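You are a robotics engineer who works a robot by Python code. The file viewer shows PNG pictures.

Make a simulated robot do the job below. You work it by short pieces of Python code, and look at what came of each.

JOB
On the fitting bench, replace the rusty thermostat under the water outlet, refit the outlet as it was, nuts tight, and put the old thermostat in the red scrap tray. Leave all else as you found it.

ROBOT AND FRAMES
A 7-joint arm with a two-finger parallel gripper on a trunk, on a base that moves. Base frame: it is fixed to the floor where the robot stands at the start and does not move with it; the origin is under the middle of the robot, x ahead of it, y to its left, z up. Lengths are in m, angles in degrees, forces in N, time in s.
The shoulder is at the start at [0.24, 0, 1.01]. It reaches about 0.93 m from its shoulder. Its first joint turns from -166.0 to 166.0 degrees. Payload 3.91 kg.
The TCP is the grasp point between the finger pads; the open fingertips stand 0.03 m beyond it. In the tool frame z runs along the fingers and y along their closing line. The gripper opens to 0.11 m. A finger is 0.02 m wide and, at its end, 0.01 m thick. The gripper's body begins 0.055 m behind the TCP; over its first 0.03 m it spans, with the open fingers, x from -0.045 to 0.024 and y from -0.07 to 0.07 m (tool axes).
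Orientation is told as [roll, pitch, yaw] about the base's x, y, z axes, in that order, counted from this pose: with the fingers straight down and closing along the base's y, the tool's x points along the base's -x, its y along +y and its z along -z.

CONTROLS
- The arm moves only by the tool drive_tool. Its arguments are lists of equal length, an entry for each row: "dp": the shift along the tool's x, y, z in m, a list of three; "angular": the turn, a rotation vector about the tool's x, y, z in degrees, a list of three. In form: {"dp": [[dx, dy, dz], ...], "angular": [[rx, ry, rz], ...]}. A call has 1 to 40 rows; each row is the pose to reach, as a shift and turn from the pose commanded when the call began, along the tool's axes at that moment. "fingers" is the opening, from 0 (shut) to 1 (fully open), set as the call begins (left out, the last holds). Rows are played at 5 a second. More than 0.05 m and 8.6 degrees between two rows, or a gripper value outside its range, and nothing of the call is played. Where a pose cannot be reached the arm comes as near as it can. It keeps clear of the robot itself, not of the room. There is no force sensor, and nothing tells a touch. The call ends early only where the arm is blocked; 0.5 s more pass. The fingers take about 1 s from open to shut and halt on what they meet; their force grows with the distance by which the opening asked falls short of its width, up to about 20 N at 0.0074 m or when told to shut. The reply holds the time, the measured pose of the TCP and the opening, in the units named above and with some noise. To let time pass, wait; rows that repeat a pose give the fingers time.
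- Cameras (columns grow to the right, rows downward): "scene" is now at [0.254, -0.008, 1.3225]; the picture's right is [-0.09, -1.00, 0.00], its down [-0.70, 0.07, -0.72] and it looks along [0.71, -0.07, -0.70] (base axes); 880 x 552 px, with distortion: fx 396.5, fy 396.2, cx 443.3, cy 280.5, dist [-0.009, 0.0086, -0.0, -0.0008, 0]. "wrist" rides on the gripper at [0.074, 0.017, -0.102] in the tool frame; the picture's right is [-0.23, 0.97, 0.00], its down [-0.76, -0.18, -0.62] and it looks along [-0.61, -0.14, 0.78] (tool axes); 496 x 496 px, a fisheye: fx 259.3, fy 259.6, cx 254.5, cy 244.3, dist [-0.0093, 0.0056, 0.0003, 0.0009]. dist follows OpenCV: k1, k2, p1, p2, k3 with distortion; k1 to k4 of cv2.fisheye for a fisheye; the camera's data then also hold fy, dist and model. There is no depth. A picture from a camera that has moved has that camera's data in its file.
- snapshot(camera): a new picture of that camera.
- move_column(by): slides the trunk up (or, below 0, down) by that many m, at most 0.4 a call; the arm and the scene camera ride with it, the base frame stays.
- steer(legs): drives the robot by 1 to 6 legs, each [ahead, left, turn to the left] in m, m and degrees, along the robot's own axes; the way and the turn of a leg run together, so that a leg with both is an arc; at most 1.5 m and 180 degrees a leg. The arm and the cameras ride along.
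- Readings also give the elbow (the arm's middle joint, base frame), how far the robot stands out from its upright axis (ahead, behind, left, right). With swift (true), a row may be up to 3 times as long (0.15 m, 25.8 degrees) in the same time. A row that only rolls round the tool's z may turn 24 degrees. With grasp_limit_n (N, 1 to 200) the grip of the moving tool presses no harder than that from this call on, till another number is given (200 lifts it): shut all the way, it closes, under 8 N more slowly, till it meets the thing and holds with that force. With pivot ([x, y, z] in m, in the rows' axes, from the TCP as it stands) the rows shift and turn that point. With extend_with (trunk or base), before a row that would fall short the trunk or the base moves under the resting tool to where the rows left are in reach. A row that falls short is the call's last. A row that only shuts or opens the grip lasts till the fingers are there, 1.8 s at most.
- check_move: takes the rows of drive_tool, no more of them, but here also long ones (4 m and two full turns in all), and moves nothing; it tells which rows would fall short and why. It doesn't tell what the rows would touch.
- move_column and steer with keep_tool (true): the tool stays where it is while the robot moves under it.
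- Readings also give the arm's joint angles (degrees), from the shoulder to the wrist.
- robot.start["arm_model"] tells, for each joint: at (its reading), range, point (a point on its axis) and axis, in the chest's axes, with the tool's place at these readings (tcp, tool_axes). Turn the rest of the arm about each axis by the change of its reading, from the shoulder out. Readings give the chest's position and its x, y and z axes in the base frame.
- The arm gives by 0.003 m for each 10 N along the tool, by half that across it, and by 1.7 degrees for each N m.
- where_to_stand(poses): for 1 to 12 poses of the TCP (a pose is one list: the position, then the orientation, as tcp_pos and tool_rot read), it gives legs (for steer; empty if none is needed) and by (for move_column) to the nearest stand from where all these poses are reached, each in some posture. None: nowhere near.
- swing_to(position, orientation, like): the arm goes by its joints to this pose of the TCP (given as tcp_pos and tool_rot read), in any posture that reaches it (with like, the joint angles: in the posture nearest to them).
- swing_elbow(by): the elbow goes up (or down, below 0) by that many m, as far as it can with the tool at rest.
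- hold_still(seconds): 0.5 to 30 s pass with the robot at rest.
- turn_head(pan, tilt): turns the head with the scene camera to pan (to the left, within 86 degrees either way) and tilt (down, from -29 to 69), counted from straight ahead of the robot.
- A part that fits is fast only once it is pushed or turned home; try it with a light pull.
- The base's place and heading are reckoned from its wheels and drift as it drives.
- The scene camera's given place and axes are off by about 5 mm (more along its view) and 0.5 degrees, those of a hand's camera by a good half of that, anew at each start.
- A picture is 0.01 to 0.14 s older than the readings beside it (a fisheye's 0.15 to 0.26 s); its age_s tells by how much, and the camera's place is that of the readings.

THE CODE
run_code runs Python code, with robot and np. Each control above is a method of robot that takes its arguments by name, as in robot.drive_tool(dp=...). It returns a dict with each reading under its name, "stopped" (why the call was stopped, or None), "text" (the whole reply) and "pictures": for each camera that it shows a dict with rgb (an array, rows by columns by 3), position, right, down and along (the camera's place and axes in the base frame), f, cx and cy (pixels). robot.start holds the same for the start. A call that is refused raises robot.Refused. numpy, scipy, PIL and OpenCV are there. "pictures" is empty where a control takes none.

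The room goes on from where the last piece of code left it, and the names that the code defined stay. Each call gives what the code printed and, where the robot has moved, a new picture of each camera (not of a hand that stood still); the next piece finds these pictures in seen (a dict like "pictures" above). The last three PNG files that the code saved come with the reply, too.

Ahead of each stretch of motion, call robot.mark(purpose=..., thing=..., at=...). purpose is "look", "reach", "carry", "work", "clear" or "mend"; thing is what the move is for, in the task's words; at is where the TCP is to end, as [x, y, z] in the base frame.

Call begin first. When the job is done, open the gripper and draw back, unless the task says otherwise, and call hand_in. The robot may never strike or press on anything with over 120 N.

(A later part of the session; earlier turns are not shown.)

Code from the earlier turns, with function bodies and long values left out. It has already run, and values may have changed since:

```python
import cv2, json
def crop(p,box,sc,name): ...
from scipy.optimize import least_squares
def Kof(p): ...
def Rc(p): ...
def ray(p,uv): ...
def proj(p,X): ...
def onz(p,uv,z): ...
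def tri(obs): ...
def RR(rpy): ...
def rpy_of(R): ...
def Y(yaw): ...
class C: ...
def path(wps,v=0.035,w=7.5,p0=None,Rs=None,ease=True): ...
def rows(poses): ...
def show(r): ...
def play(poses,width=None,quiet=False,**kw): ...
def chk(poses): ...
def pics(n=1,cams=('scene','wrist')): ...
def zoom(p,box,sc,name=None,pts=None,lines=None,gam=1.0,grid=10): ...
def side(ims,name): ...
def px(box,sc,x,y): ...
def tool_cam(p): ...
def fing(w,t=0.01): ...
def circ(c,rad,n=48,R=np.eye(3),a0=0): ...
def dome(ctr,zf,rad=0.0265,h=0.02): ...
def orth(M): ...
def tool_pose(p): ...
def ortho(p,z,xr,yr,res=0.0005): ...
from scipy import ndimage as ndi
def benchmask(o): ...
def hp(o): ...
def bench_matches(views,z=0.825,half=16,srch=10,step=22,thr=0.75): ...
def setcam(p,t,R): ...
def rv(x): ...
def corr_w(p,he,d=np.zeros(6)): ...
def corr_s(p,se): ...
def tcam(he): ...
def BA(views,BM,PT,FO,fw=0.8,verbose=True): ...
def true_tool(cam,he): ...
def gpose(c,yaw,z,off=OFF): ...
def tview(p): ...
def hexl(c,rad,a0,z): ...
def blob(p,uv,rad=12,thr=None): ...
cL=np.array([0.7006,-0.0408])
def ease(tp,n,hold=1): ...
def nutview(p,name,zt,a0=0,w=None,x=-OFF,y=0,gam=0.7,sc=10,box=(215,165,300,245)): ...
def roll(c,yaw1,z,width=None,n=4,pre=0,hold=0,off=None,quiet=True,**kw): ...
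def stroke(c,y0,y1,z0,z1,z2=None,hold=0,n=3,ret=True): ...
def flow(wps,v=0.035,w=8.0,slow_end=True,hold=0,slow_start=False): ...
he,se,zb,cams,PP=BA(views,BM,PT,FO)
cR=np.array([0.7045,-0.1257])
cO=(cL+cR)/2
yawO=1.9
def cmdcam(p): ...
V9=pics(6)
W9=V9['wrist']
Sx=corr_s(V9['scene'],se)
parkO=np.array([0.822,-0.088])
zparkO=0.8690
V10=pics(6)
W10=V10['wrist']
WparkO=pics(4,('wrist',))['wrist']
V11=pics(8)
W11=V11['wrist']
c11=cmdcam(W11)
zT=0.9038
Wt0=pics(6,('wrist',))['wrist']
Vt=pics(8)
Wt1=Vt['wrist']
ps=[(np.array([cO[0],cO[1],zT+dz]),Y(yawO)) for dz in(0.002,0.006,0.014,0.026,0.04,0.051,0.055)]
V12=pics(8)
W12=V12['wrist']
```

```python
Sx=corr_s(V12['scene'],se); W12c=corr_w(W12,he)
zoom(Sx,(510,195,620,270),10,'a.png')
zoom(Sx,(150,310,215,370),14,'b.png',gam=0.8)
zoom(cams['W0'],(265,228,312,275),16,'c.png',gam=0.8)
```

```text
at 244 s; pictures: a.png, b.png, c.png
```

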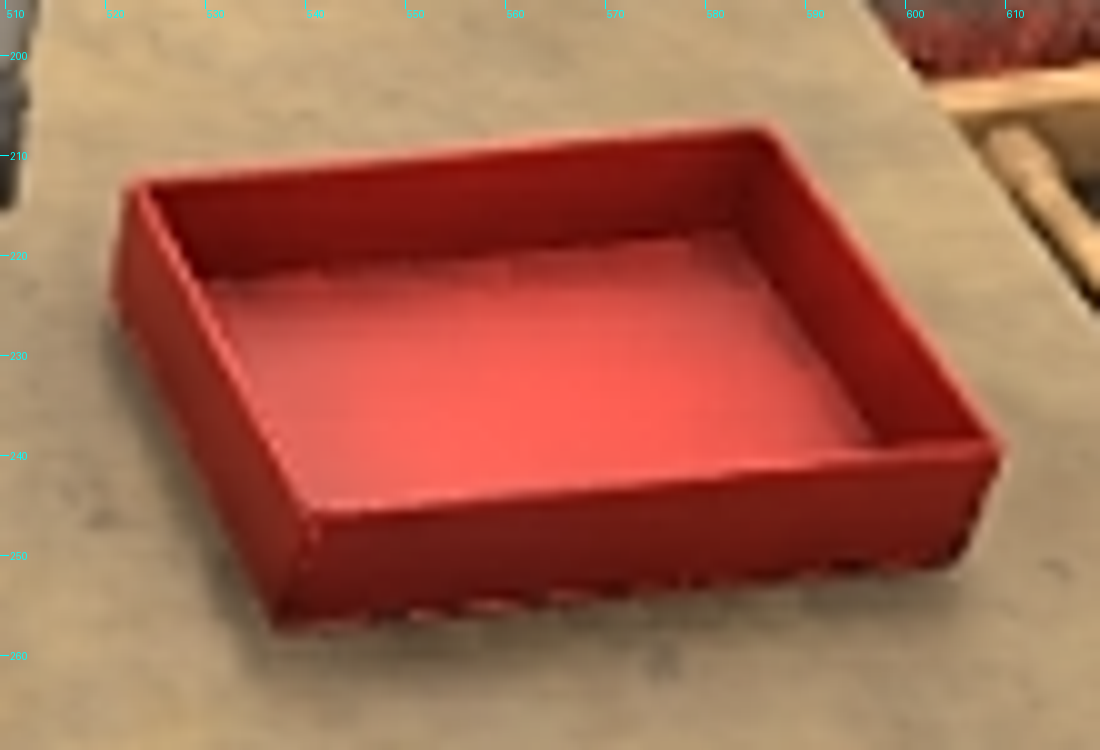

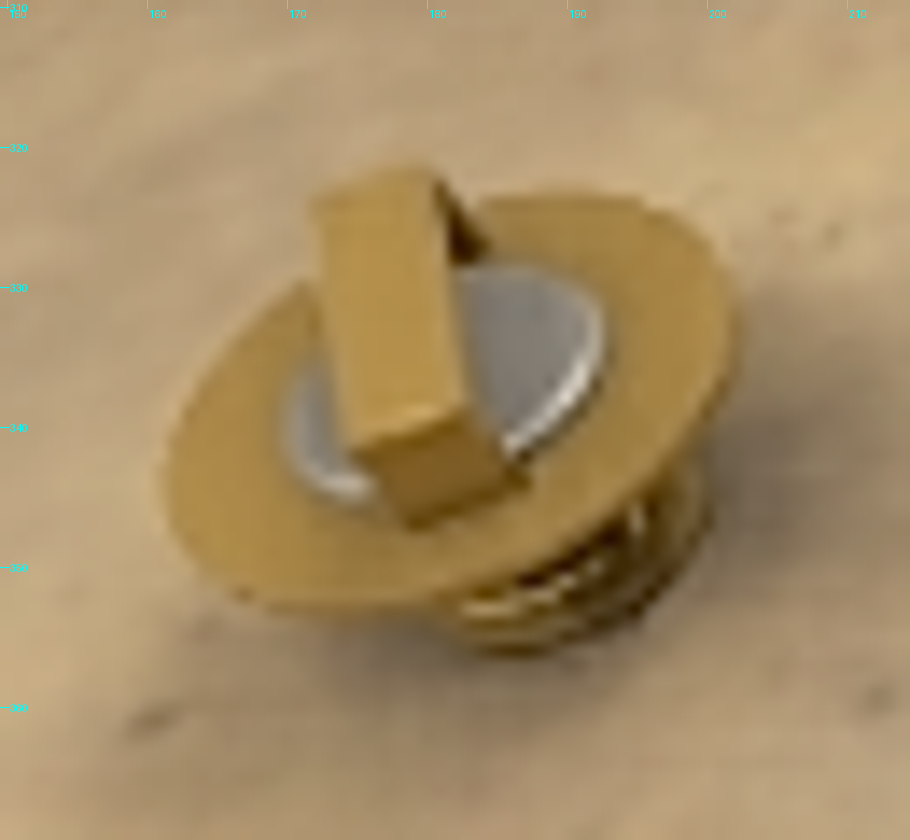

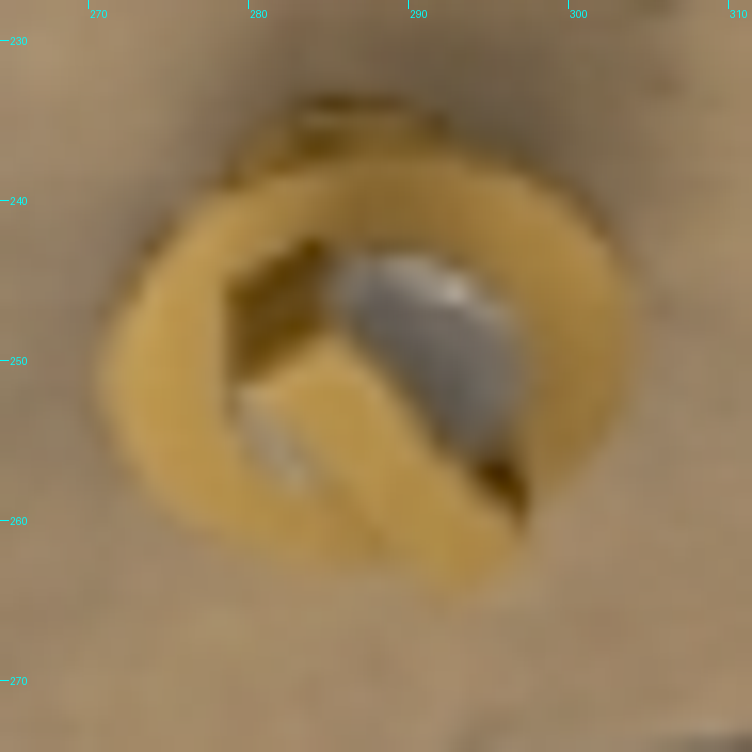

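```python
print('tray base',[onz(Sx,px((510,195),10,*q),zb) for q in[(276,632),(955,566),(110,303)]])
for z in(0.845,0.849): print([onz(Sx,px((510,195),10,*q),z) for q in[(312,517),(1005,443),(768,121),(128,178)]])
print('floor corner',[onz(Sx,px((510,195),10,738,231),z) for z in(0.8205,0.822)])
bS,bW=(150,310),(265,228)
X,e=tri([(Sx,px(bS,14,451,402)),(cams['W0'],px(bW,16,368,362))]); print('flange',X,e)
tops=[((312,205),(455,600)),((428,166),(528,535)),((471,406),(338,333)),((352,449),(232,388))]
B=np.array([tri([(Sx,px(bS,14,*a)),(cams['W0'],px(bW,16,*b))])[0] for a,b in tops]); print(B,B.mean(0))
Bz=onz(Sx,[px(bS,14,*a) for a,b in tops],B[:,2].mean()); d=(Bz[0]+Bz[1]-Bz[2]-Bz[3])/2; print(Bz.mean(0),np.linalg.norm(d),np.degrees(np.arctan2(d[1],d[0])))
for tx,ty in[(0.865,-0.305),(0.855,-0.295)]:
    chk(path([((tx,ty,0.94),Y(0)),((tx,ty,0.885),Y(0))]))
```

```text
tray base [array([ 0.8064, -0.2435,  0.8185]), array([ 0.8133, -0.3806,  0.8185]), array([ 0.9113, -0.2366,  0.8185])]
[array([ 0.8084, -0.2462,  0.845 ]), array([ 0.8179, -0.3843,  0.845 ]), array([ 0.9265, -0.3774,  0.845 ]), array([ 0.9181, -0.2381,  0.845 ])]
[array([ 0.8038, -0.2441,  0.849 ]), array([ 0.8132, -0.3811,  0.849 ]), array([ 0.9209, -0.3742,  0.849 ]), array([ 0.9126, -0.2362,  0.849 ])]
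floor corner [array([ 0.9216, -0.3755,  0.8205]), array([ 0.9197, -0.3744,  0.822 ])]
flange [0.6493 0.3361 0.8466] [array([-0. , -0.1]), array([-0. , -0.1])]
[[0.6564 0.3406 0.8734]
 [0.68   0.3493 0.8463]
 [0.6474 0.3337 0.8459]
 [0.6234 0.3241 0.8746]] [0.6518 0.3369 0.8601]
[0.6517 0.337  0.8601] 0.036688518710747645 25.74804567369139
every row is in reach
every row is in reach
at 244 s; pictures: scene, wrist
```

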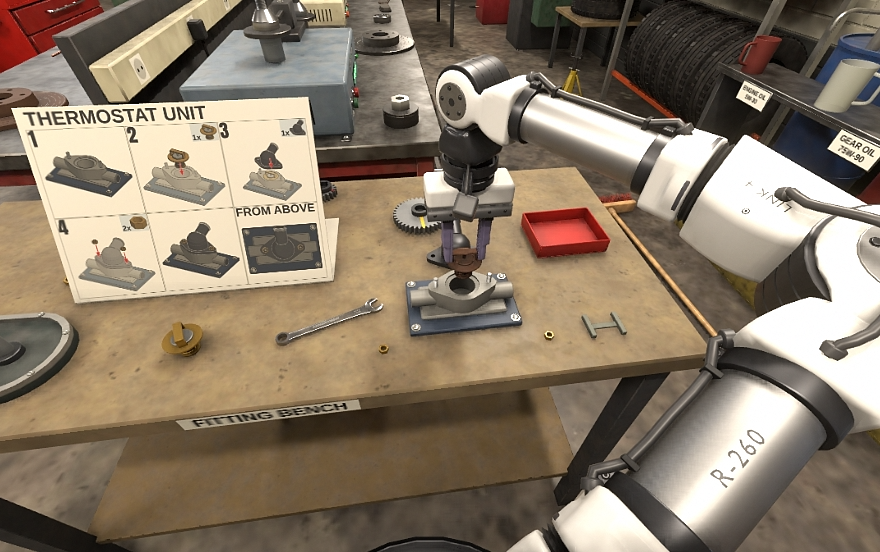

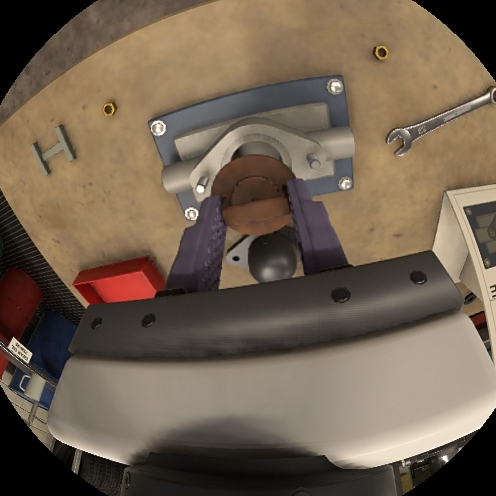

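```python
tT=np.array([0.860,-0.305,0.8860])
robot.mark(purpose='carry',thing='rusty thermostat to the red scrap tray',at=tT.tolist())
ps=flow([((0.77,-0.18,0.962),1),((0.848,-0.29,0.94),0),((tT[0],tT[1],0.91),0),(tT,0)],v=0.038,slow_start=True,hold=1)
print(len(ps)); r=play(ps)
V13=pics(4)
side([zoom(v,(180,130,335,260),5,gam=0.7) for v in (W12,V13['wrist'])],'a.png')
```

```text
13
t 246.6 tcp [0.8594, -0.3051, 0.8848] [0.1, 0.0, 0.3] w 0.0374 q [48.2, 97.7, -92.0, 43.4, 96.9, -94.3, -4.9] stop None | err mm [-0.6 -0.1 -1.2] rot [0.1 0.  0.3]
at 247 s; pictures: scene, wrist, a.png
```

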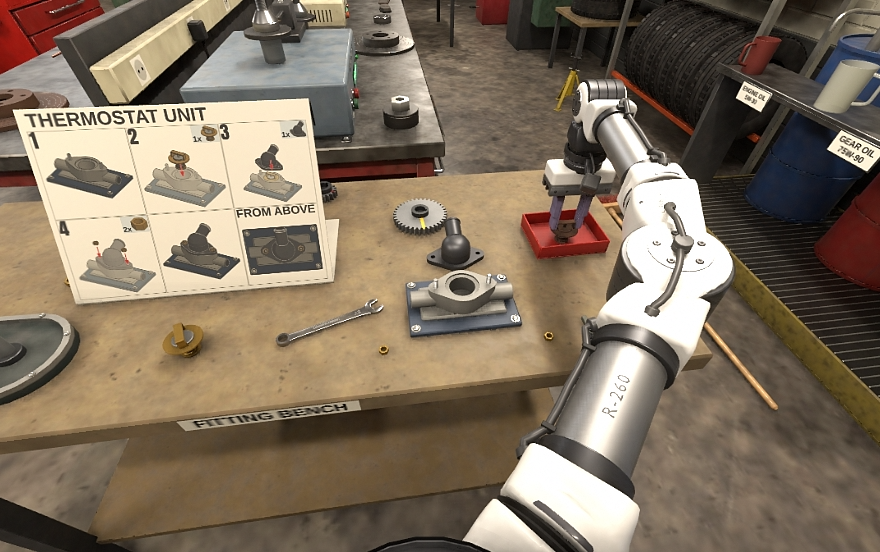

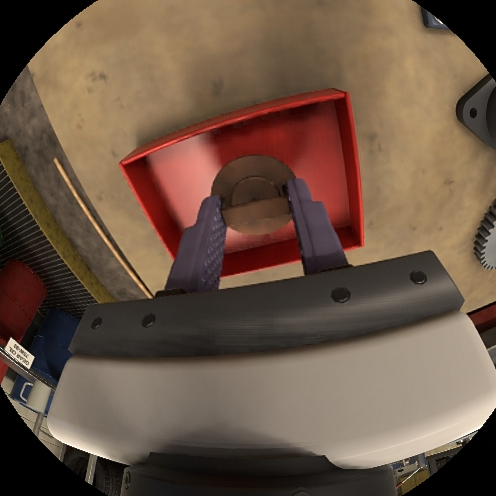

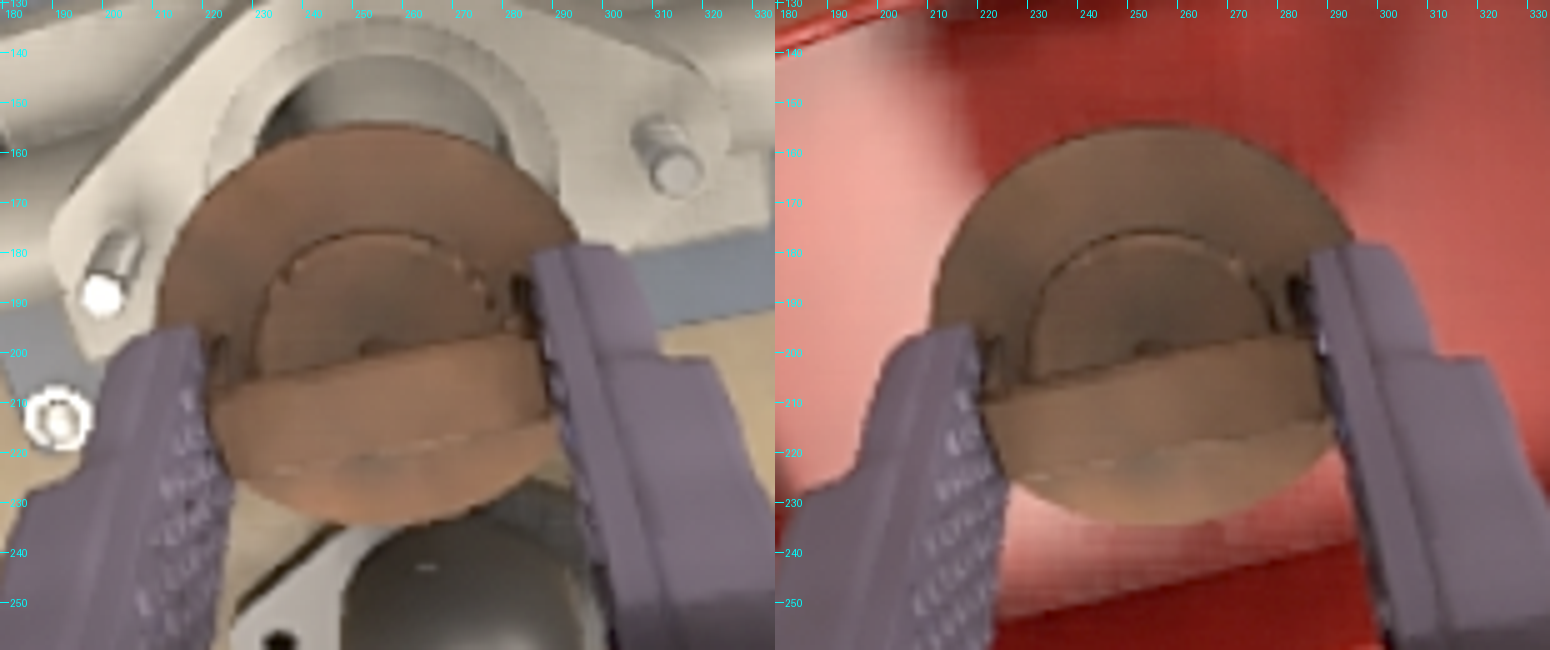

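```python
robot.mark(purpose='clear',thing='rusty thermostat',at=[tT[0],tT[1],0.93])
r=play([(tT-np.array([0,0,0.001]),Y(0))],quiet=True)
r=play([(C.p,C.R)],width=0.052)
Wx=pics(3,('wrist',))['wrist']
cN=np.array([0.650,0.336]); yawN=-64.3
ps=flow([((tT[0]-0.002,tT[1]+0.002,0.915),0),((0.80,-0.22,0.96),-6),((0.68,0.05,0.97),-32),((0.652,0.29,0.945),-60),((cN[0],cN[1],0.915),yawN)],v=0.045,slow_start=True,hold=1)
print(len(ps)); c=chk(ps)
if c.get('every row is in reach') is not None or 'every row' in c['text']:
    robot.mark(purpose='reach',thing='new thermostat',at=[cN[0],cN[1],0.915])
    r=play(ps)
    V14=pics(8); W14=V14['wrist']
    zoom(W14,(180,110,335,240),8,'b.png',gam=0.8)
side([zoom(v,(180,130,335,260),5,gam=0.7) for v in (V13['wrist'],Wx)],'a.png')
```

```text
t 247.9 tcp [0.8598, -0.3051, 0.8834] [0.0, 0.1, 0.0] w 0.0519 q [47.9, 98.7, -94.4, 43.0, 99.2, -93.5, -4.9] stop None | err mm [-0.2 -0.1 -1.6] rot [0.  0.1 0. ]
21
every row is in reach
t 252.3 tcp [0.6502, 0.3379, 0.9135] [0.1, 0.1, -64.3] w 0.0519 q [9.1, 108.1, -90.9, 94.3, 108.0, -87.6, 149.0] stop None | err mm [ 0.2  1.9 -1.5] rot [ 0.1 -0.  -0. ]
at 252 s; pictures: scene, wrist, b.png, a.png
```

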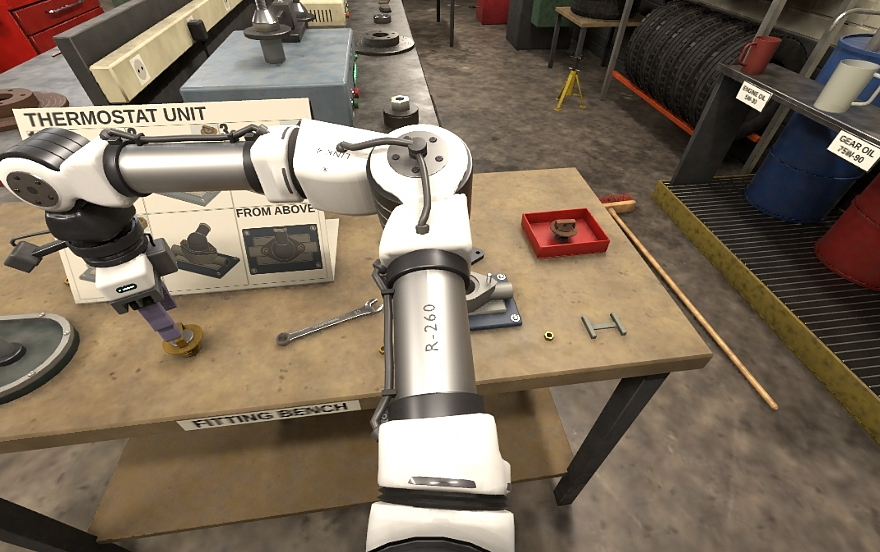

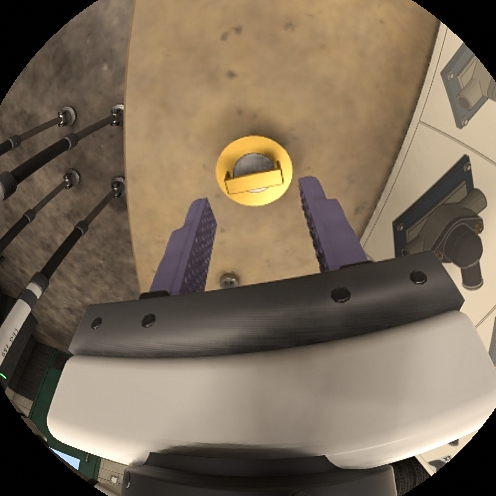

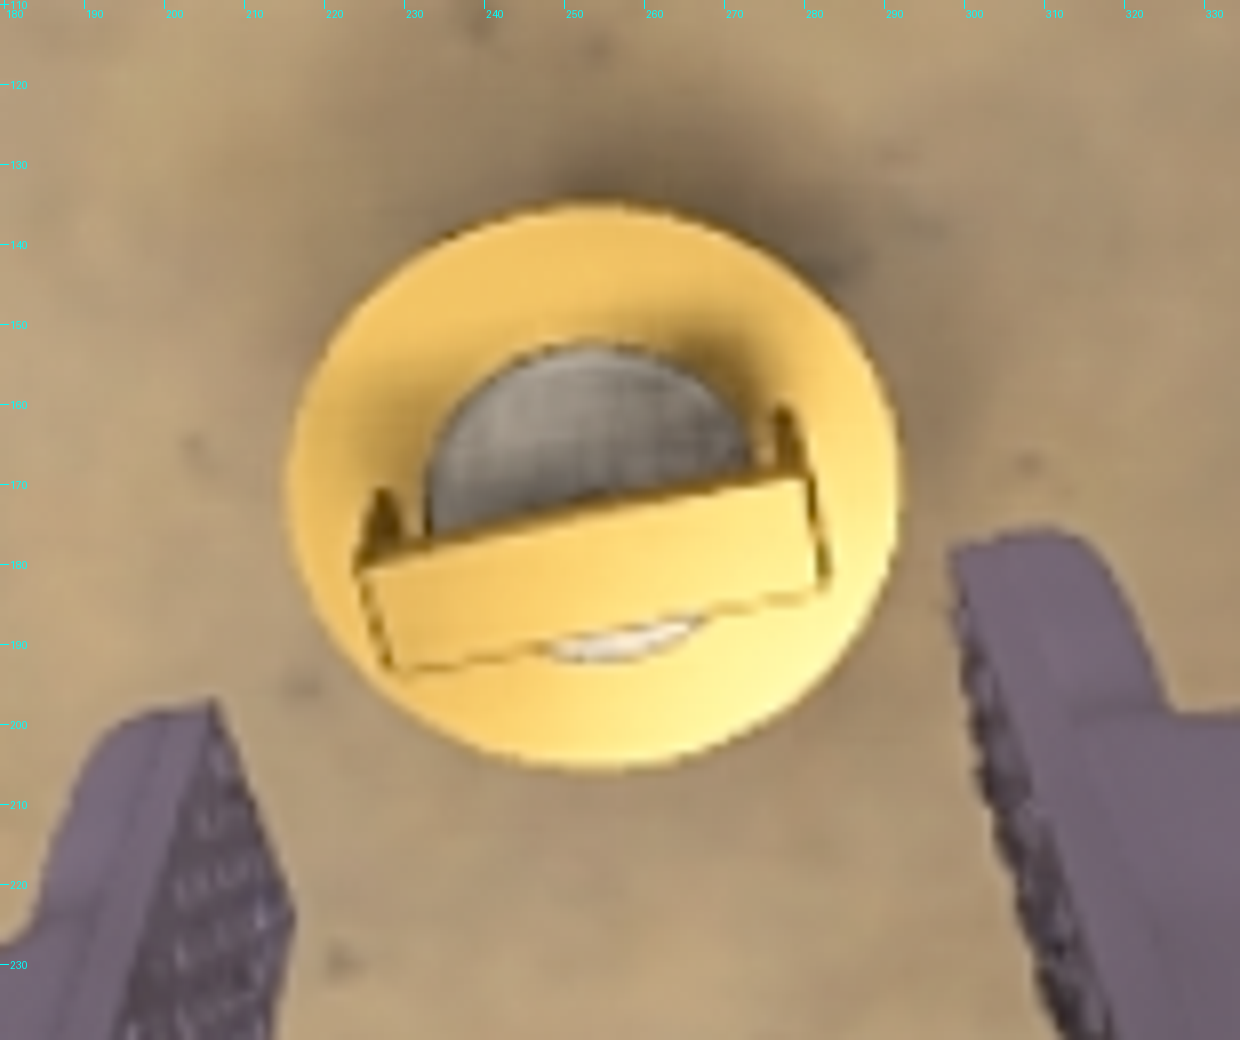

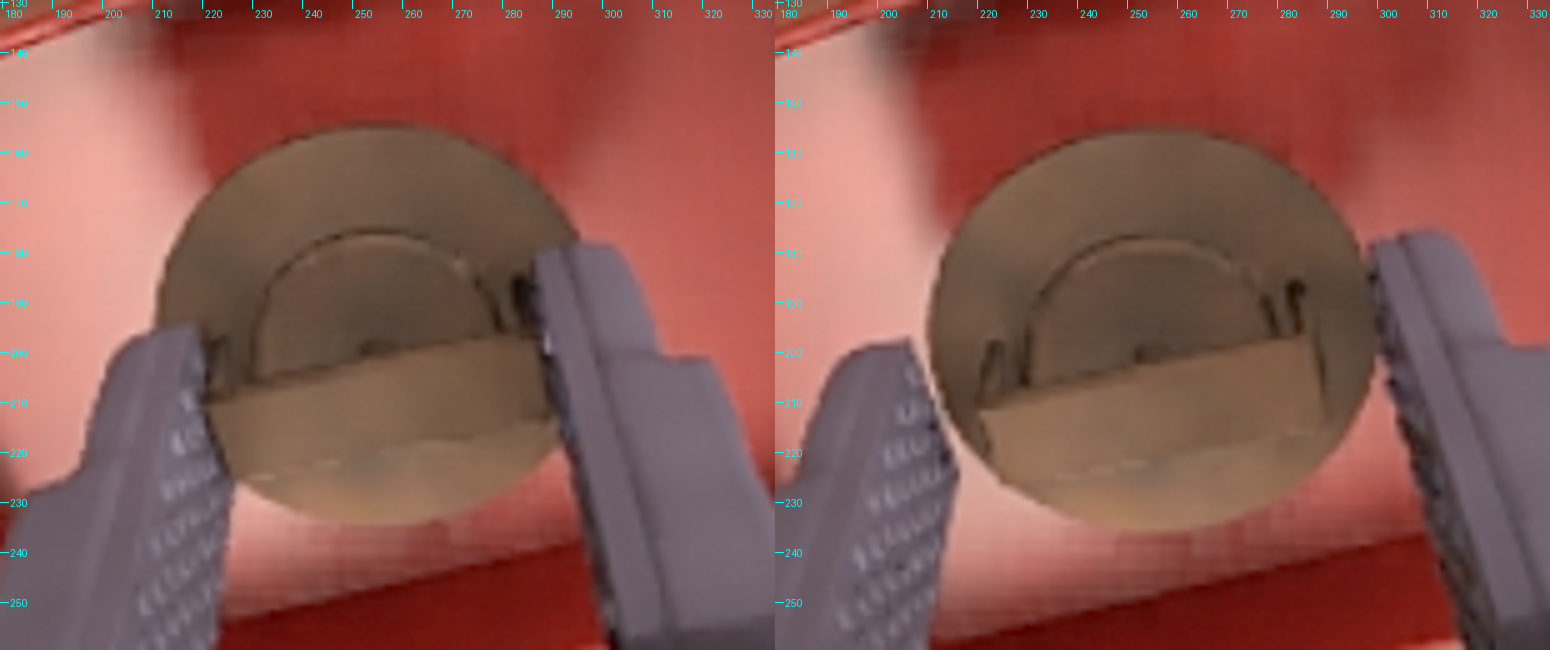

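```python
def rimfit(p,c0,rad=0.027,arcs=((0,360),),srch=3.0,fixz=None,feat=None):
    tc=tview(p); img=p['rgb'].astype(np.float32)
    c=np.array(c0,float)
    for it in range(3):
        an=np.concatenate([np.arange(a,b,4) for a,b in arcs]); U=np.c_[np.cos(np.radians(an)),np.sin(np.radians(an)),0*an]
        uv=proj(tc,c+rad*U); n=proj(tc,c+(rad+0.001)*U)-uv; n/=np.linalg.norm(n,axis=1)[:,None]
        ts=np.arange(-srch,srch+0.01,0.1); E=[]
        for q,d in zip(uv,n):
            P_=q+ts[:,None]*d; v=np.stack([ndi.map_coordinates(img[...,k],[P_[:,1],P_[:,0]],order=3,mode='nearest') for k in range(3)],1)
            f=v if feat is None else feat(v)[:,None]
            g=np.linalg.norm(ndi.gaussian_filter1d(f,6,axis=0,order=1),axis=1); E.append(q+ts[g.argmax()]*d)
        E=np.array(E)
        def res(x):
            z=x[2] if fixz is None else fixz
            return (np.linalg.norm(onz(tc,E,z)[:,:2]-x[:2],axis=1)-rad)*1e3
        o=least_squares(res,c,loss='soft_l1',f_scale=0.15,x_scale=1e-3); c=o.x
        if fixz is not None: c[2]=fixz
    return c,np.median(np.abs(res(c)))
rb=lambda v:(v[:,0]-v[:,2])
arcs=((-55,55),(140,215))
cref,e=rimfit(W12,(0,0,0.034),arcs=((-55,60),),feat=rb); print('old in hand',cref,e)
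cref,e=rimfit(Wt1,(0,0,0.034),arcs=arcs,feat=rb); print('old seated',cref,e)
print('old, open',rimfit(Wt0,(0,0,0.034),arcs=arcs,feat=rb))
cn,e=rimfit(W14,(0.002,-0.001,0.066),srch=4,feat=rb); print('new',cn,e)
Bc=onz(tview(W14),[px((180,110),8,*q) for q in[(358,570),(806,474),(827,590),(392,672)]],cn[2]-0.0135); d=(Bc[1]+Bc[2]-Bc[0]-Bc[3])/2; print(Bc.mean(0),np.linalg.norm(d),np.degrees(np.arctan2(d[0],d[1])))
```

```text
old in hand [-0.001  -0.0005  0.0385] 0.09648122093145958
old seated [-0.0005 -0.0005  0.0359] 0.06040406405148982
old, open (array([-0.0008,  0.0004,  0.037 ]), np.float64(0.08741327747813568))
new [ 0.0027 -0.0003  0.0679] 0.08105302551502692
[ 0.002  -0.0006  0.0544] 0.03708335545624576 -0.402909511805281
at 252 s; pictures: none, as the robot has not moved
```

```python
tN=C.p+C.R@np.array([0.0027,0.0,0.0325])
robot.mark(purpose='reach',thing='new thermostat',at=tN.tolist())
r=play(ease((tN,Y(yawN)),4,1),width=0.046)
Wn0=pics(6,('wrist',))['wrist']
print('new',rimfit(Wn0,(0,0,0.036),arcs=arcs,feat=rb),rimfit(Wn0,(0,0,0.036),arcs=arcs,feat=rb,fixz=0.036))
print('old',rimfit(Wt0,(0,0,0.036),arcs=arcs,feat=rb,fixz=0.036))
side([zoom(v,(180,130,335,260),5,gam=0.7) for v in (Wt0,Wn0)],'a.png')
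```

```text
t 253.3 tcp [0.6491, 0.339, 0.8816] [0.0, 0.1, -64.4] w 0.0458 q [8.6, 105.3, -93.1, 95.4, 105.1, -85.5, 150.0] stop None | err mm [ 0.3  0.6 -0.9] rot [ 0.1  0.  -0.1]
new (array([-0.001 , -0.0008,  0.0337]), np.float64(0.08548434800823013)) (array([-0.002 , -0.0012,  0.036 ]), np.float64(0.25328384753807787))
old (array([-0.0003,  0.0005,  0.036 ]), np.float64(0.17275801056299))
at 253 s; pictures: scene, wrist, a.png
```

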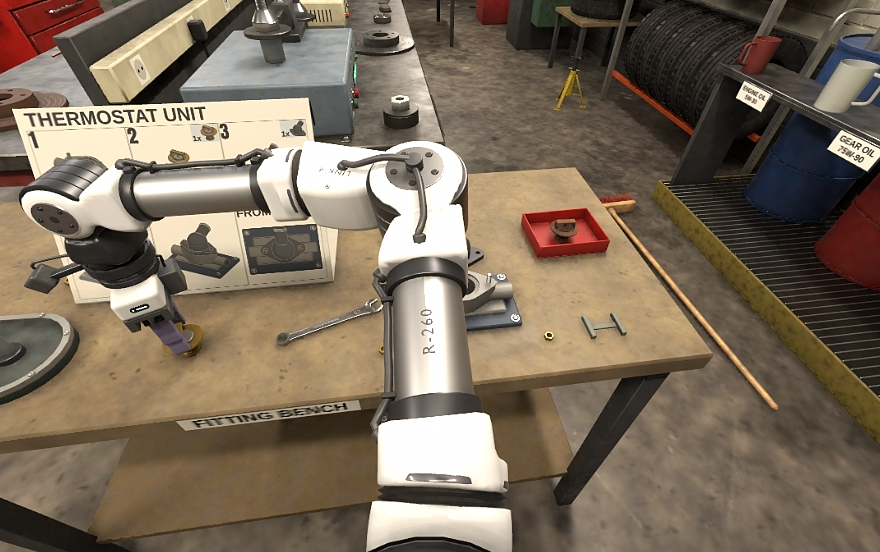

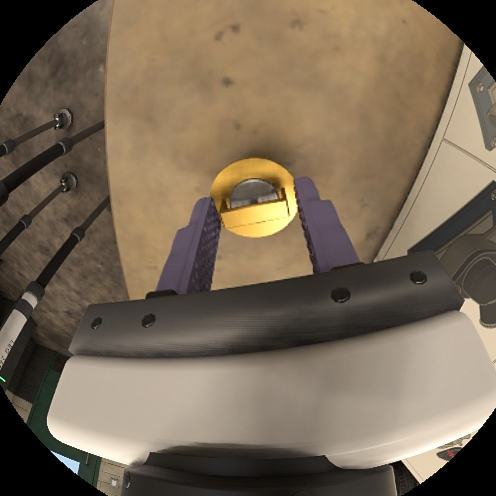

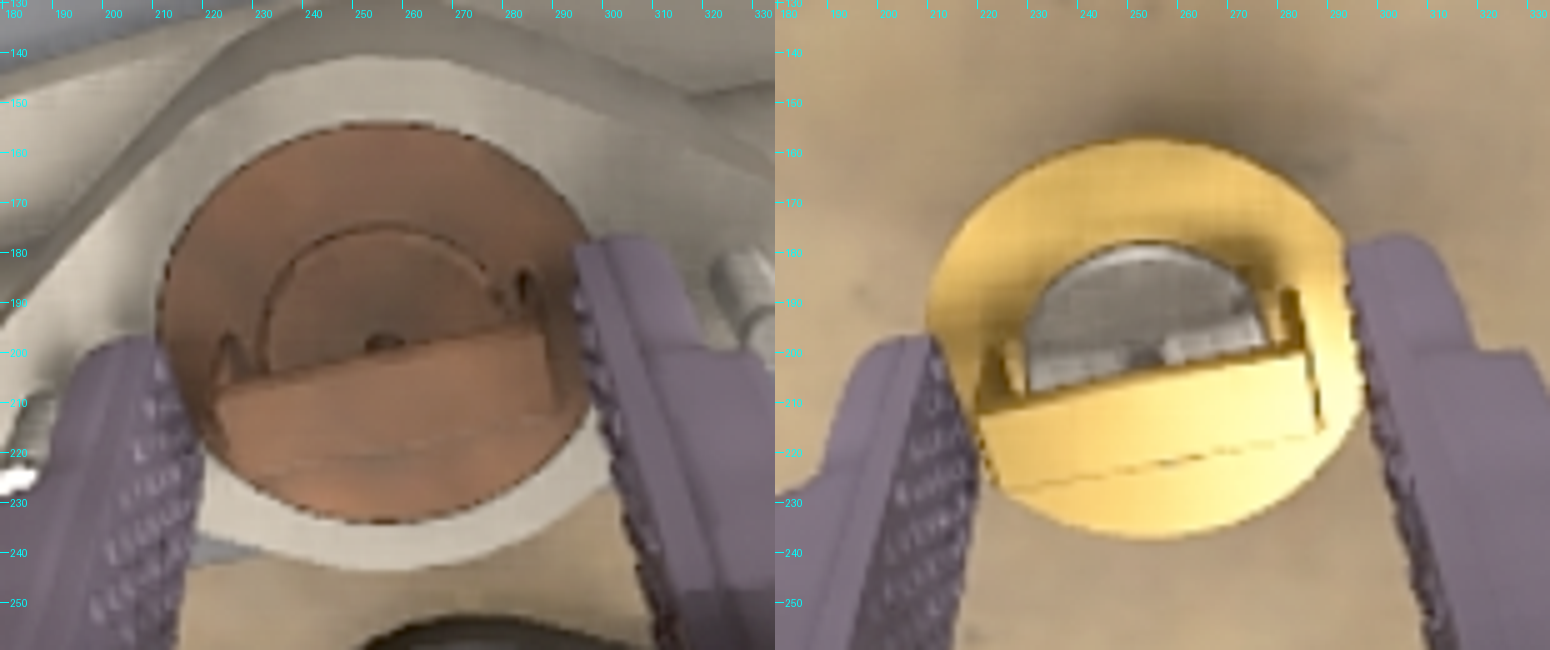

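```python
r=play([(C.p,C.R)],width=0.0)
Wn1=pics(6,('wrist',))['wrist']
print('new',rimfit(Wn1,(0,0,0.035),arcs=arcs,feat=rb),rimfit(Wn1,(0,0,0.035),arcs=arcs,feat=rb,fixz=0.035))
if 0.035<r['grip_width']<0.039:
    tp=np.array([cO[0]-0.001,cO[1],0.942])
    robot.mark(purpose='carry',thing='new thermostat',at=[cO[0],cO[1],zT])
    ps=flow([(C.p+np.array([0,-0.003,0.03]),yawN),((0.665,0.22,0.96),-45),((0.695,-0.03,0.972),-6),((tp[0],tp[1]+0.002,0.96),yawO),(tp,yawO)],v=0.042,slow_start=True,hold=2)
    print(len(ps)); r=play(ps)
    V15=pics(8); W15=V15['wrist']
    print('new',rimfit(W15,(0,0,0.035),arcs=arcs,feat=rb),rimfit(W15,(0,0,0.035),arcs=arcs,feat=rb,fixz=0.035))
    side([zoom(v,(180,120,335,250),5,gam=0.7) for v in (W12,W15)],'a.png')
    zoom(V15['scene'],(400,220,530,320),9,'c.png',gam=0.7)
```

```text
t 254.1 tcp [0.649, 0.3391, 0.8815] [0.0, 0.1, -64.4] w 0.0377 q [8.6, 105.3, -93.0, 95.4, 105.1, -85.5, 150.1] stop None | err mm [ 0.2  0.7 -1. ] rot [ 0.1  0.  -0.1]
new (array([-0.0011,  0.0002,  0.033 ]), np.float64(0.09803144289590587)) (array([-0.002 , -0.0001,  0.035 ]), np.float64(0.2399644954818106))
17
t 257.6 tcp [0.7008, -0.0831, 0.9393] [0.2, -0.1, 1.8] w 0.0377 q [65.3, 102.1, -79.2, 106.6, 104.8, -96.5, 41.6] stop None | err mm [-0.8  0.2 -2.7] rot [ 0.2 -0.1 -0.1]
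new (array([-0.0015, -0.0001,  0.0337]), np.float64(0.09466985807985925)) (array([-0.0021, -0.0001,  0.035 ]), np.float64(0.18316464612216227))
at 258 s; pictures: scene, wrist, a.png, c.png
```

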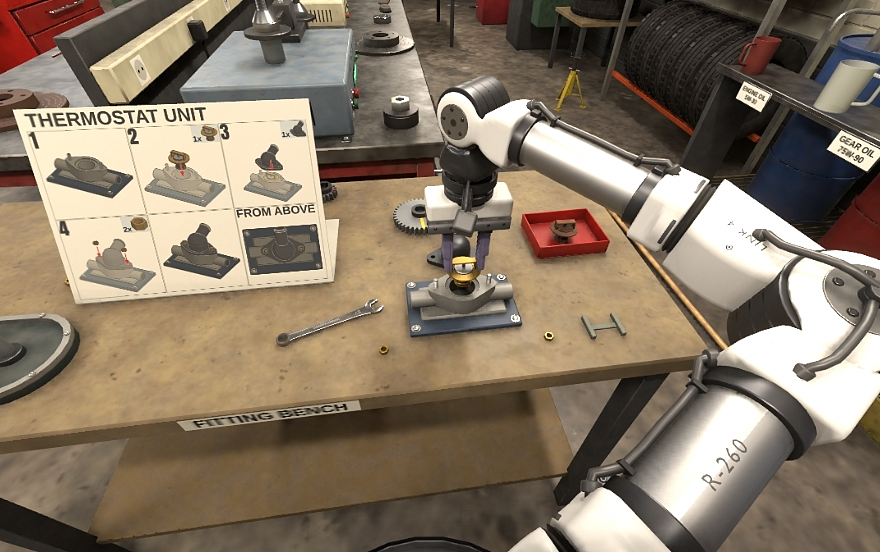

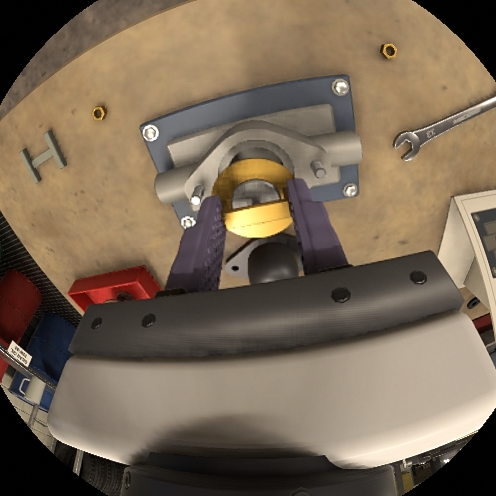

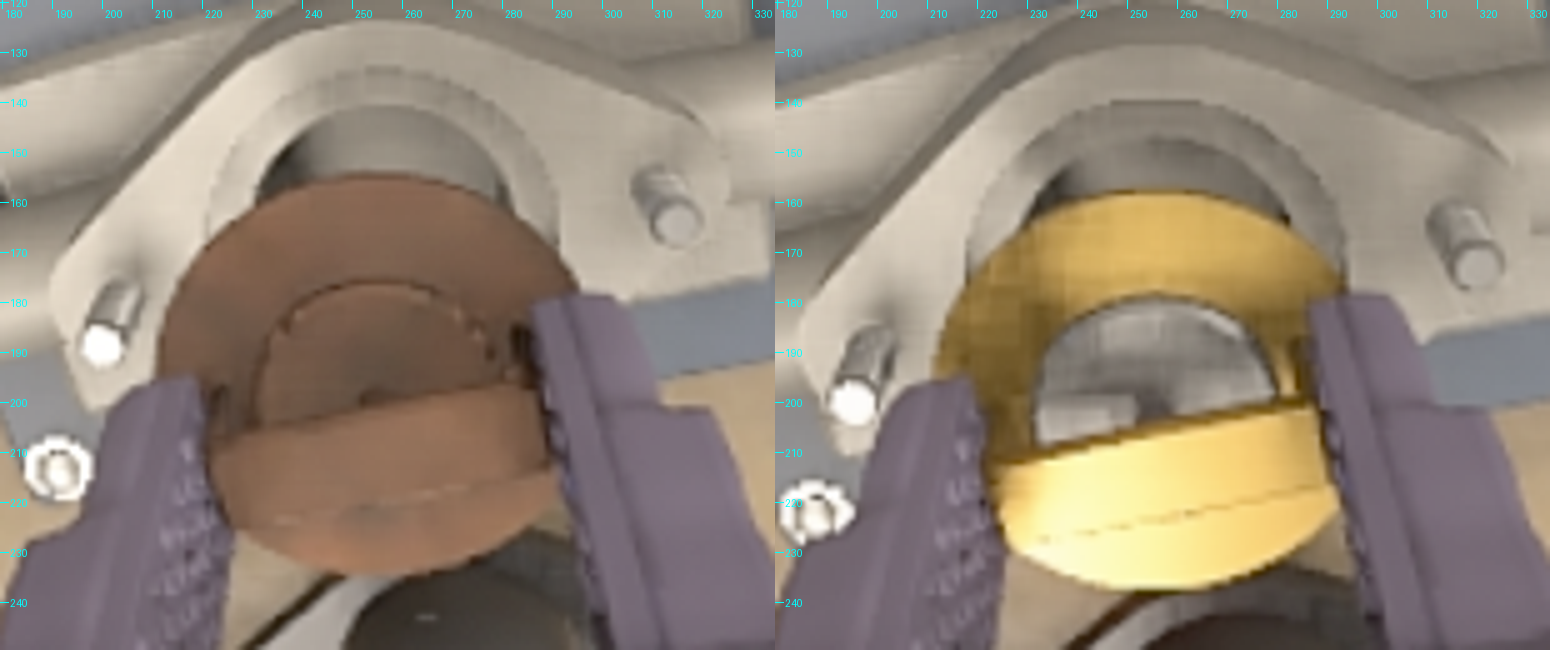

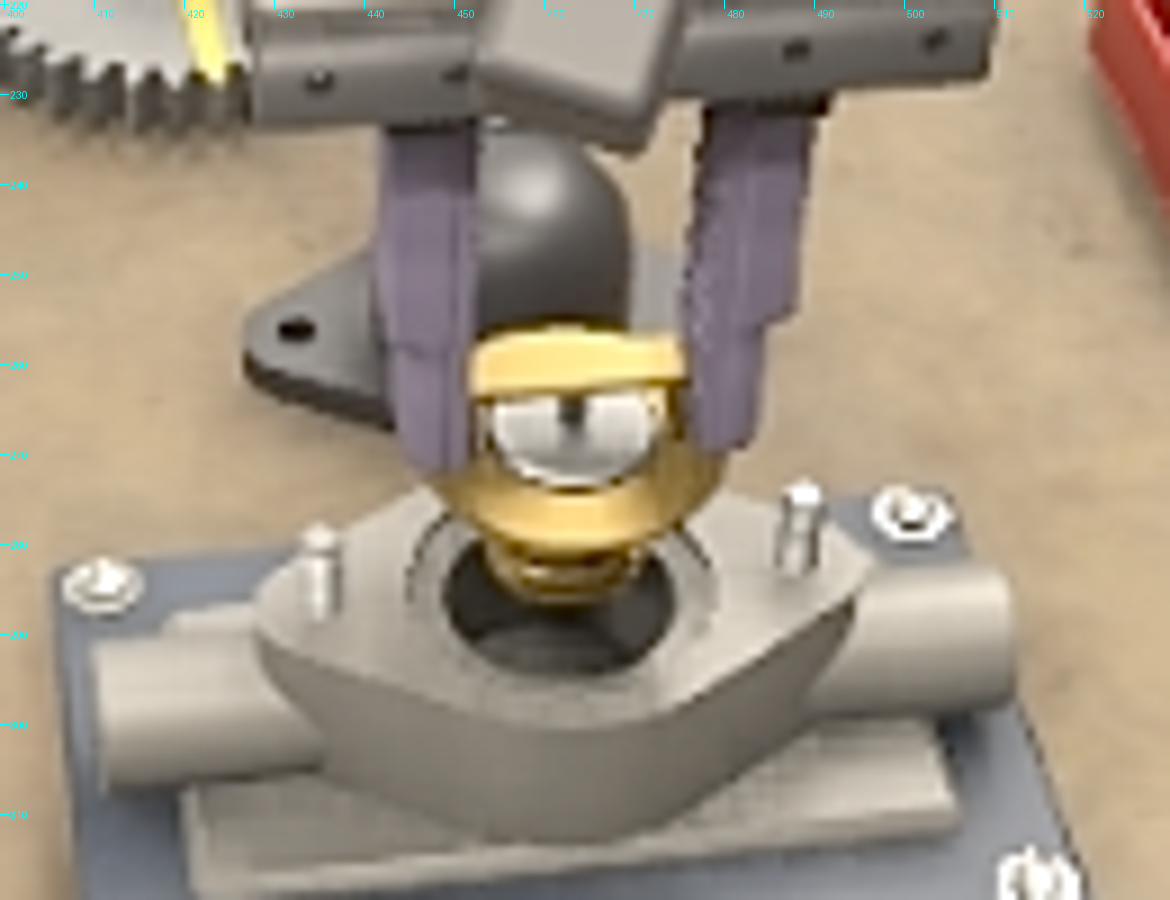

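```python
tp=np.array([cO[0]-0.001,cO[1]-0.0002,0.9058])
r=play(ease((tp,Y(yawO)),5,1))
V16=pics(8); W16=V16['wrist']
side([zoom(v,(180,130,335,260),5,gam=0.7) for v in (Wt1,W16)],'a.png')
zoom(V16['scene'],(425,255,500,310),14,'c.png',gam=0.7)
def shift(a,b,box,srch=8):
    x0,y0,x1,y1=box; A=a['rgb'].astype(np.float32).mean(2); B=b['rgb'].astype(np.float32).mean(2)
    f=lambda g:cv2.GaussianBlur(g,(0,0),0.8)-cv2.GaussianBlur(g,(0,0),3)
    A,B=f(A),f(B); c=cv2.matchTemplate(B[y0-srch:y1+srch,x0-srch:x1+srch],A[y0:y1,x0:x1],cv2.TM_CCOEFF_NORMED); i,j=np.unravel_index(c.argmax(),c.shape)
    if i in(0,2*srch) or j in(0,2*srch): return None
    di=0.5*(c[i-1,j]-c[i+1,j])/(c[i-1,j]-2*c[i,j]+c[i+1,j]); dj=0.5*(c[i,j-1]-c[i,j+1])/(c[i,j-1]-2*c[i,j]+c[i,j+1])
    return np.array([j+dj-srch,i+di-srch]),c[i,j]
def relpose(a,b,ztool,boxes=None,srch=8,thr=0.7):
    """hand displacement from view a to b (tool frame of a), from bench features at tool depth ztool"""
    tc=tview(a); A=[];Bq=[]
    m=ndi.minimum_filter((benchmask(a['rgb'])&benchmask(b['rgb'])).astype(np.uint8),17)>0
    for y in range(24,270,12):
        for x in range(24,472,12):
            if m[y,x] and np.hypot(x-254,y-244)<235:
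                o=shift(a,b,(x-12,y-12,x+13,y+13),srch)
                if o and o[1]>thr: A.append((x,y)); Bq.append(np.array((x,y))+o[0])
    A=np.array(A,float);Bq=np.array(Bq); X=onz(tc,A,ztool)
    res=lambda x:(proj(tc,(X-x[:3])@rv(x[3:]))-Bq).ravel()
    o=least_squares(res,np.zeros(6),loss='soft_l1',f_scale=0.2,x_scale=1e-3)
    return o.x,len(A),np.median(np.abs(o.fun))
x,n_,e=relpose(Wt1,W16,0.0355+0.050); print(x[:3]*1e3,np.degrees(x[3:]),n_,e)
seat=np.array([-0.0005,-0.0005,0.0359]); print('seat in tool now',(seat-x[:3])@rv(x[3:])*1e3)
print('new',rimfit(W16,(0,0,0.035),arcs=arcs,feat=rb))
```

```text
t 259.1 tcp [0.7014, -0.0827, 0.9041] [0.2, -0.1, 1.8] w 0.0377 q [65.4, 99.9, -82.6, 108.4, 101.8, -93.6, 42.2] stop None | err mm [-0.1  0.8 -1.7] rot [ 0.2 -0.1 -0.1]
[ 1.2794  0.9625 -0.7507] [-0.2422 -0.317   0.252 ] 271 0.09986108667794724
seat in tool now [-1.5833 -1.61   36.6535]
new (array([-0.0017, -0.0003,  0.0342]), np.float64(0.058751285411766385))
at 259 s; pictures: scene, wrist, a.png, c.png
```

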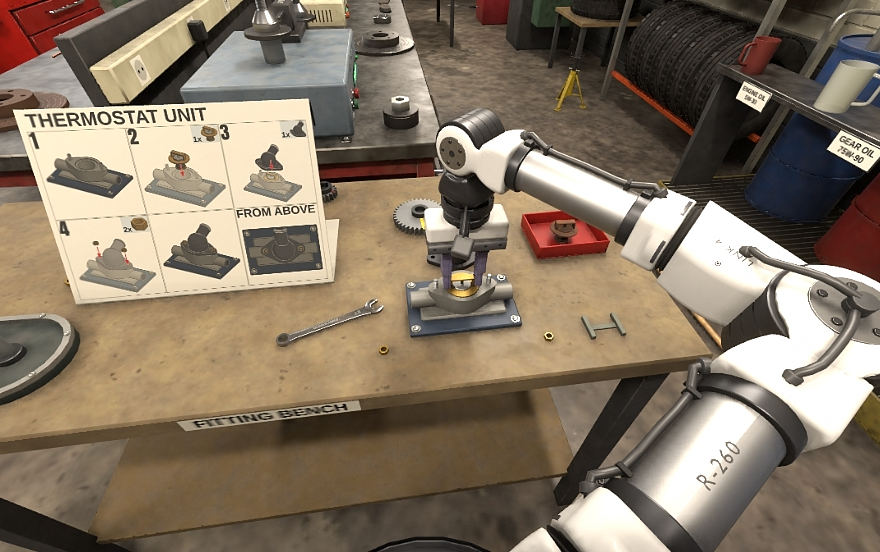

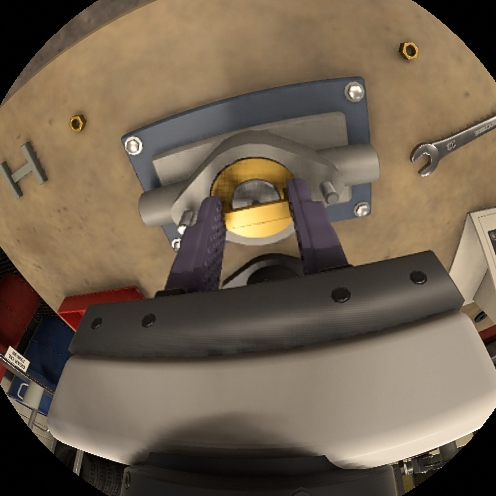

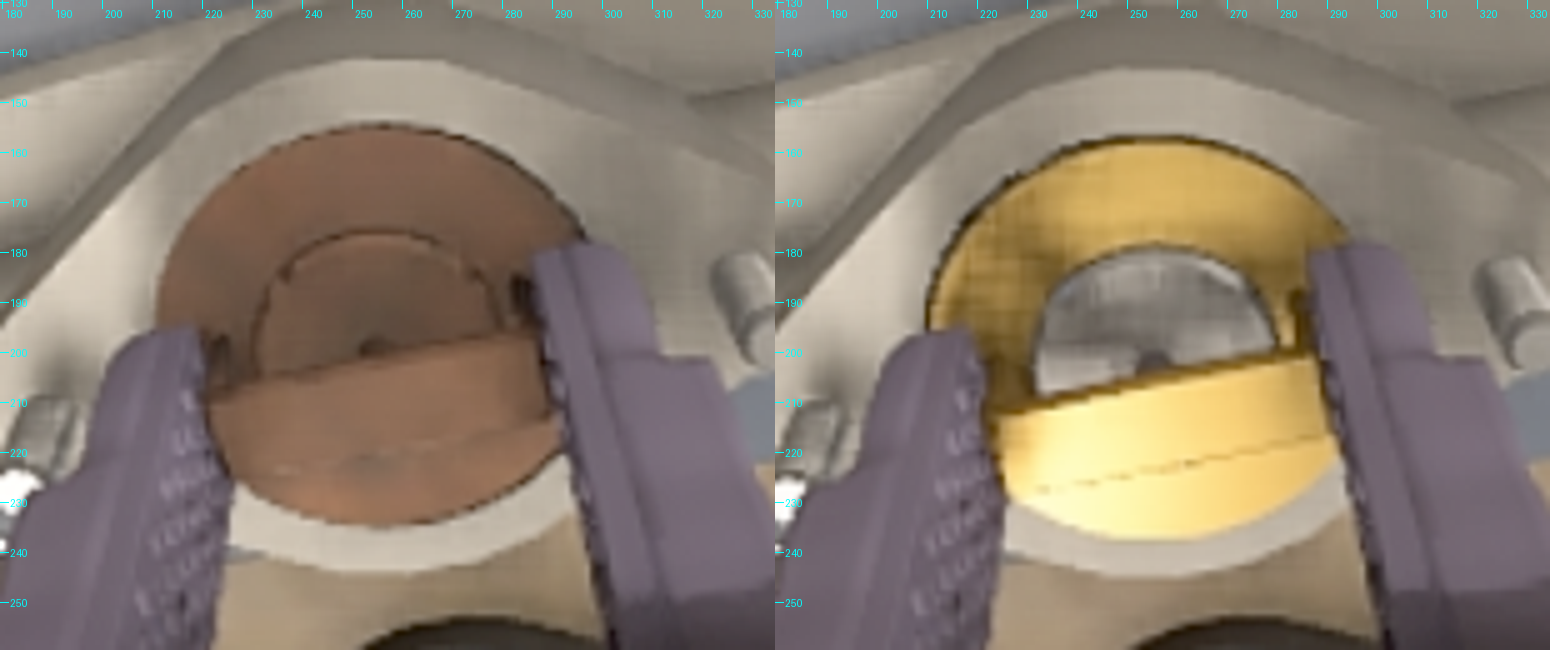

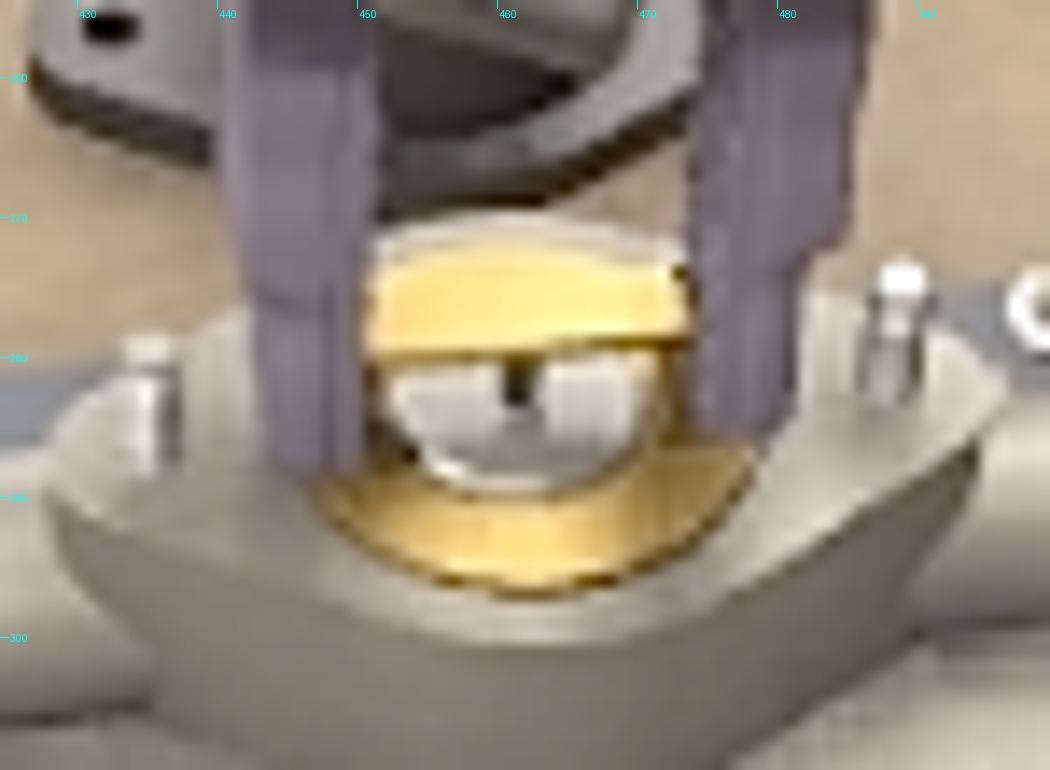

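```python
robot.mark(purpose='work',thing='new thermostat',at=[cO[0]-0.001,cO[1]-0.0013,0.9015])
p0=C.p.copy(); d=np.array([0,-0.0011,0])
ps=[(p0+d,C.R),(p0+d+[0,0,-0.001],C.R),(p0+d+[0,0,-0.0028],C.R),(p0+d+[0,0,-0.0043],C.R),(p0+d+[0,0,-0.0043],C.R),(p0+d+[0,0,-0.0043],C.R)]
r=play(ps)
V17=pics(8); W17=V17['wrist']
side([zoom(v,(180,130,335,260),5,gam=0.7) for v in (Wt1,W17)],'a.png')
x,n_,e=relpose(Wt1,W17,0.0355+0.050); print(x[:3]*1e3,np.degrees(x[3:]),n_,e)
print('seat in tool now',(seat-x[:3])@rv(x[3:])*1e3)
print('new',rimfit(W17,(0,0,0.035),arcs=arcs,feat=rb))
side([zoom(v['scene'],(435,262,490,307),14,gam=0.7) for v in (Vt,V17)],'c.png')
```

```text
t 260.4 tcp [0.7006, -0.0845, 0.9035] [0.2, -0.1, 1.9] w 0.0377 q [65.6, 99.6, -82.7, 108.5, 101.6, -93.6, 42.0] stop None | err mm [-1.   0.1  2. ] rot [ 0.2 -0.1  0. ]
[ 1.7625 -0.2526  0.6692] [-0.3018 -0.3031  0.2061] 270 0.08536790744001621
seat in tool now [-2.0773 -0.4252 35.2405]
new (array([-0.0018, -0.0003,  0.0343]), np.float64(0.0531895725498395))
at 260 s; pictures: scene, wrist, a.png, c.png
```

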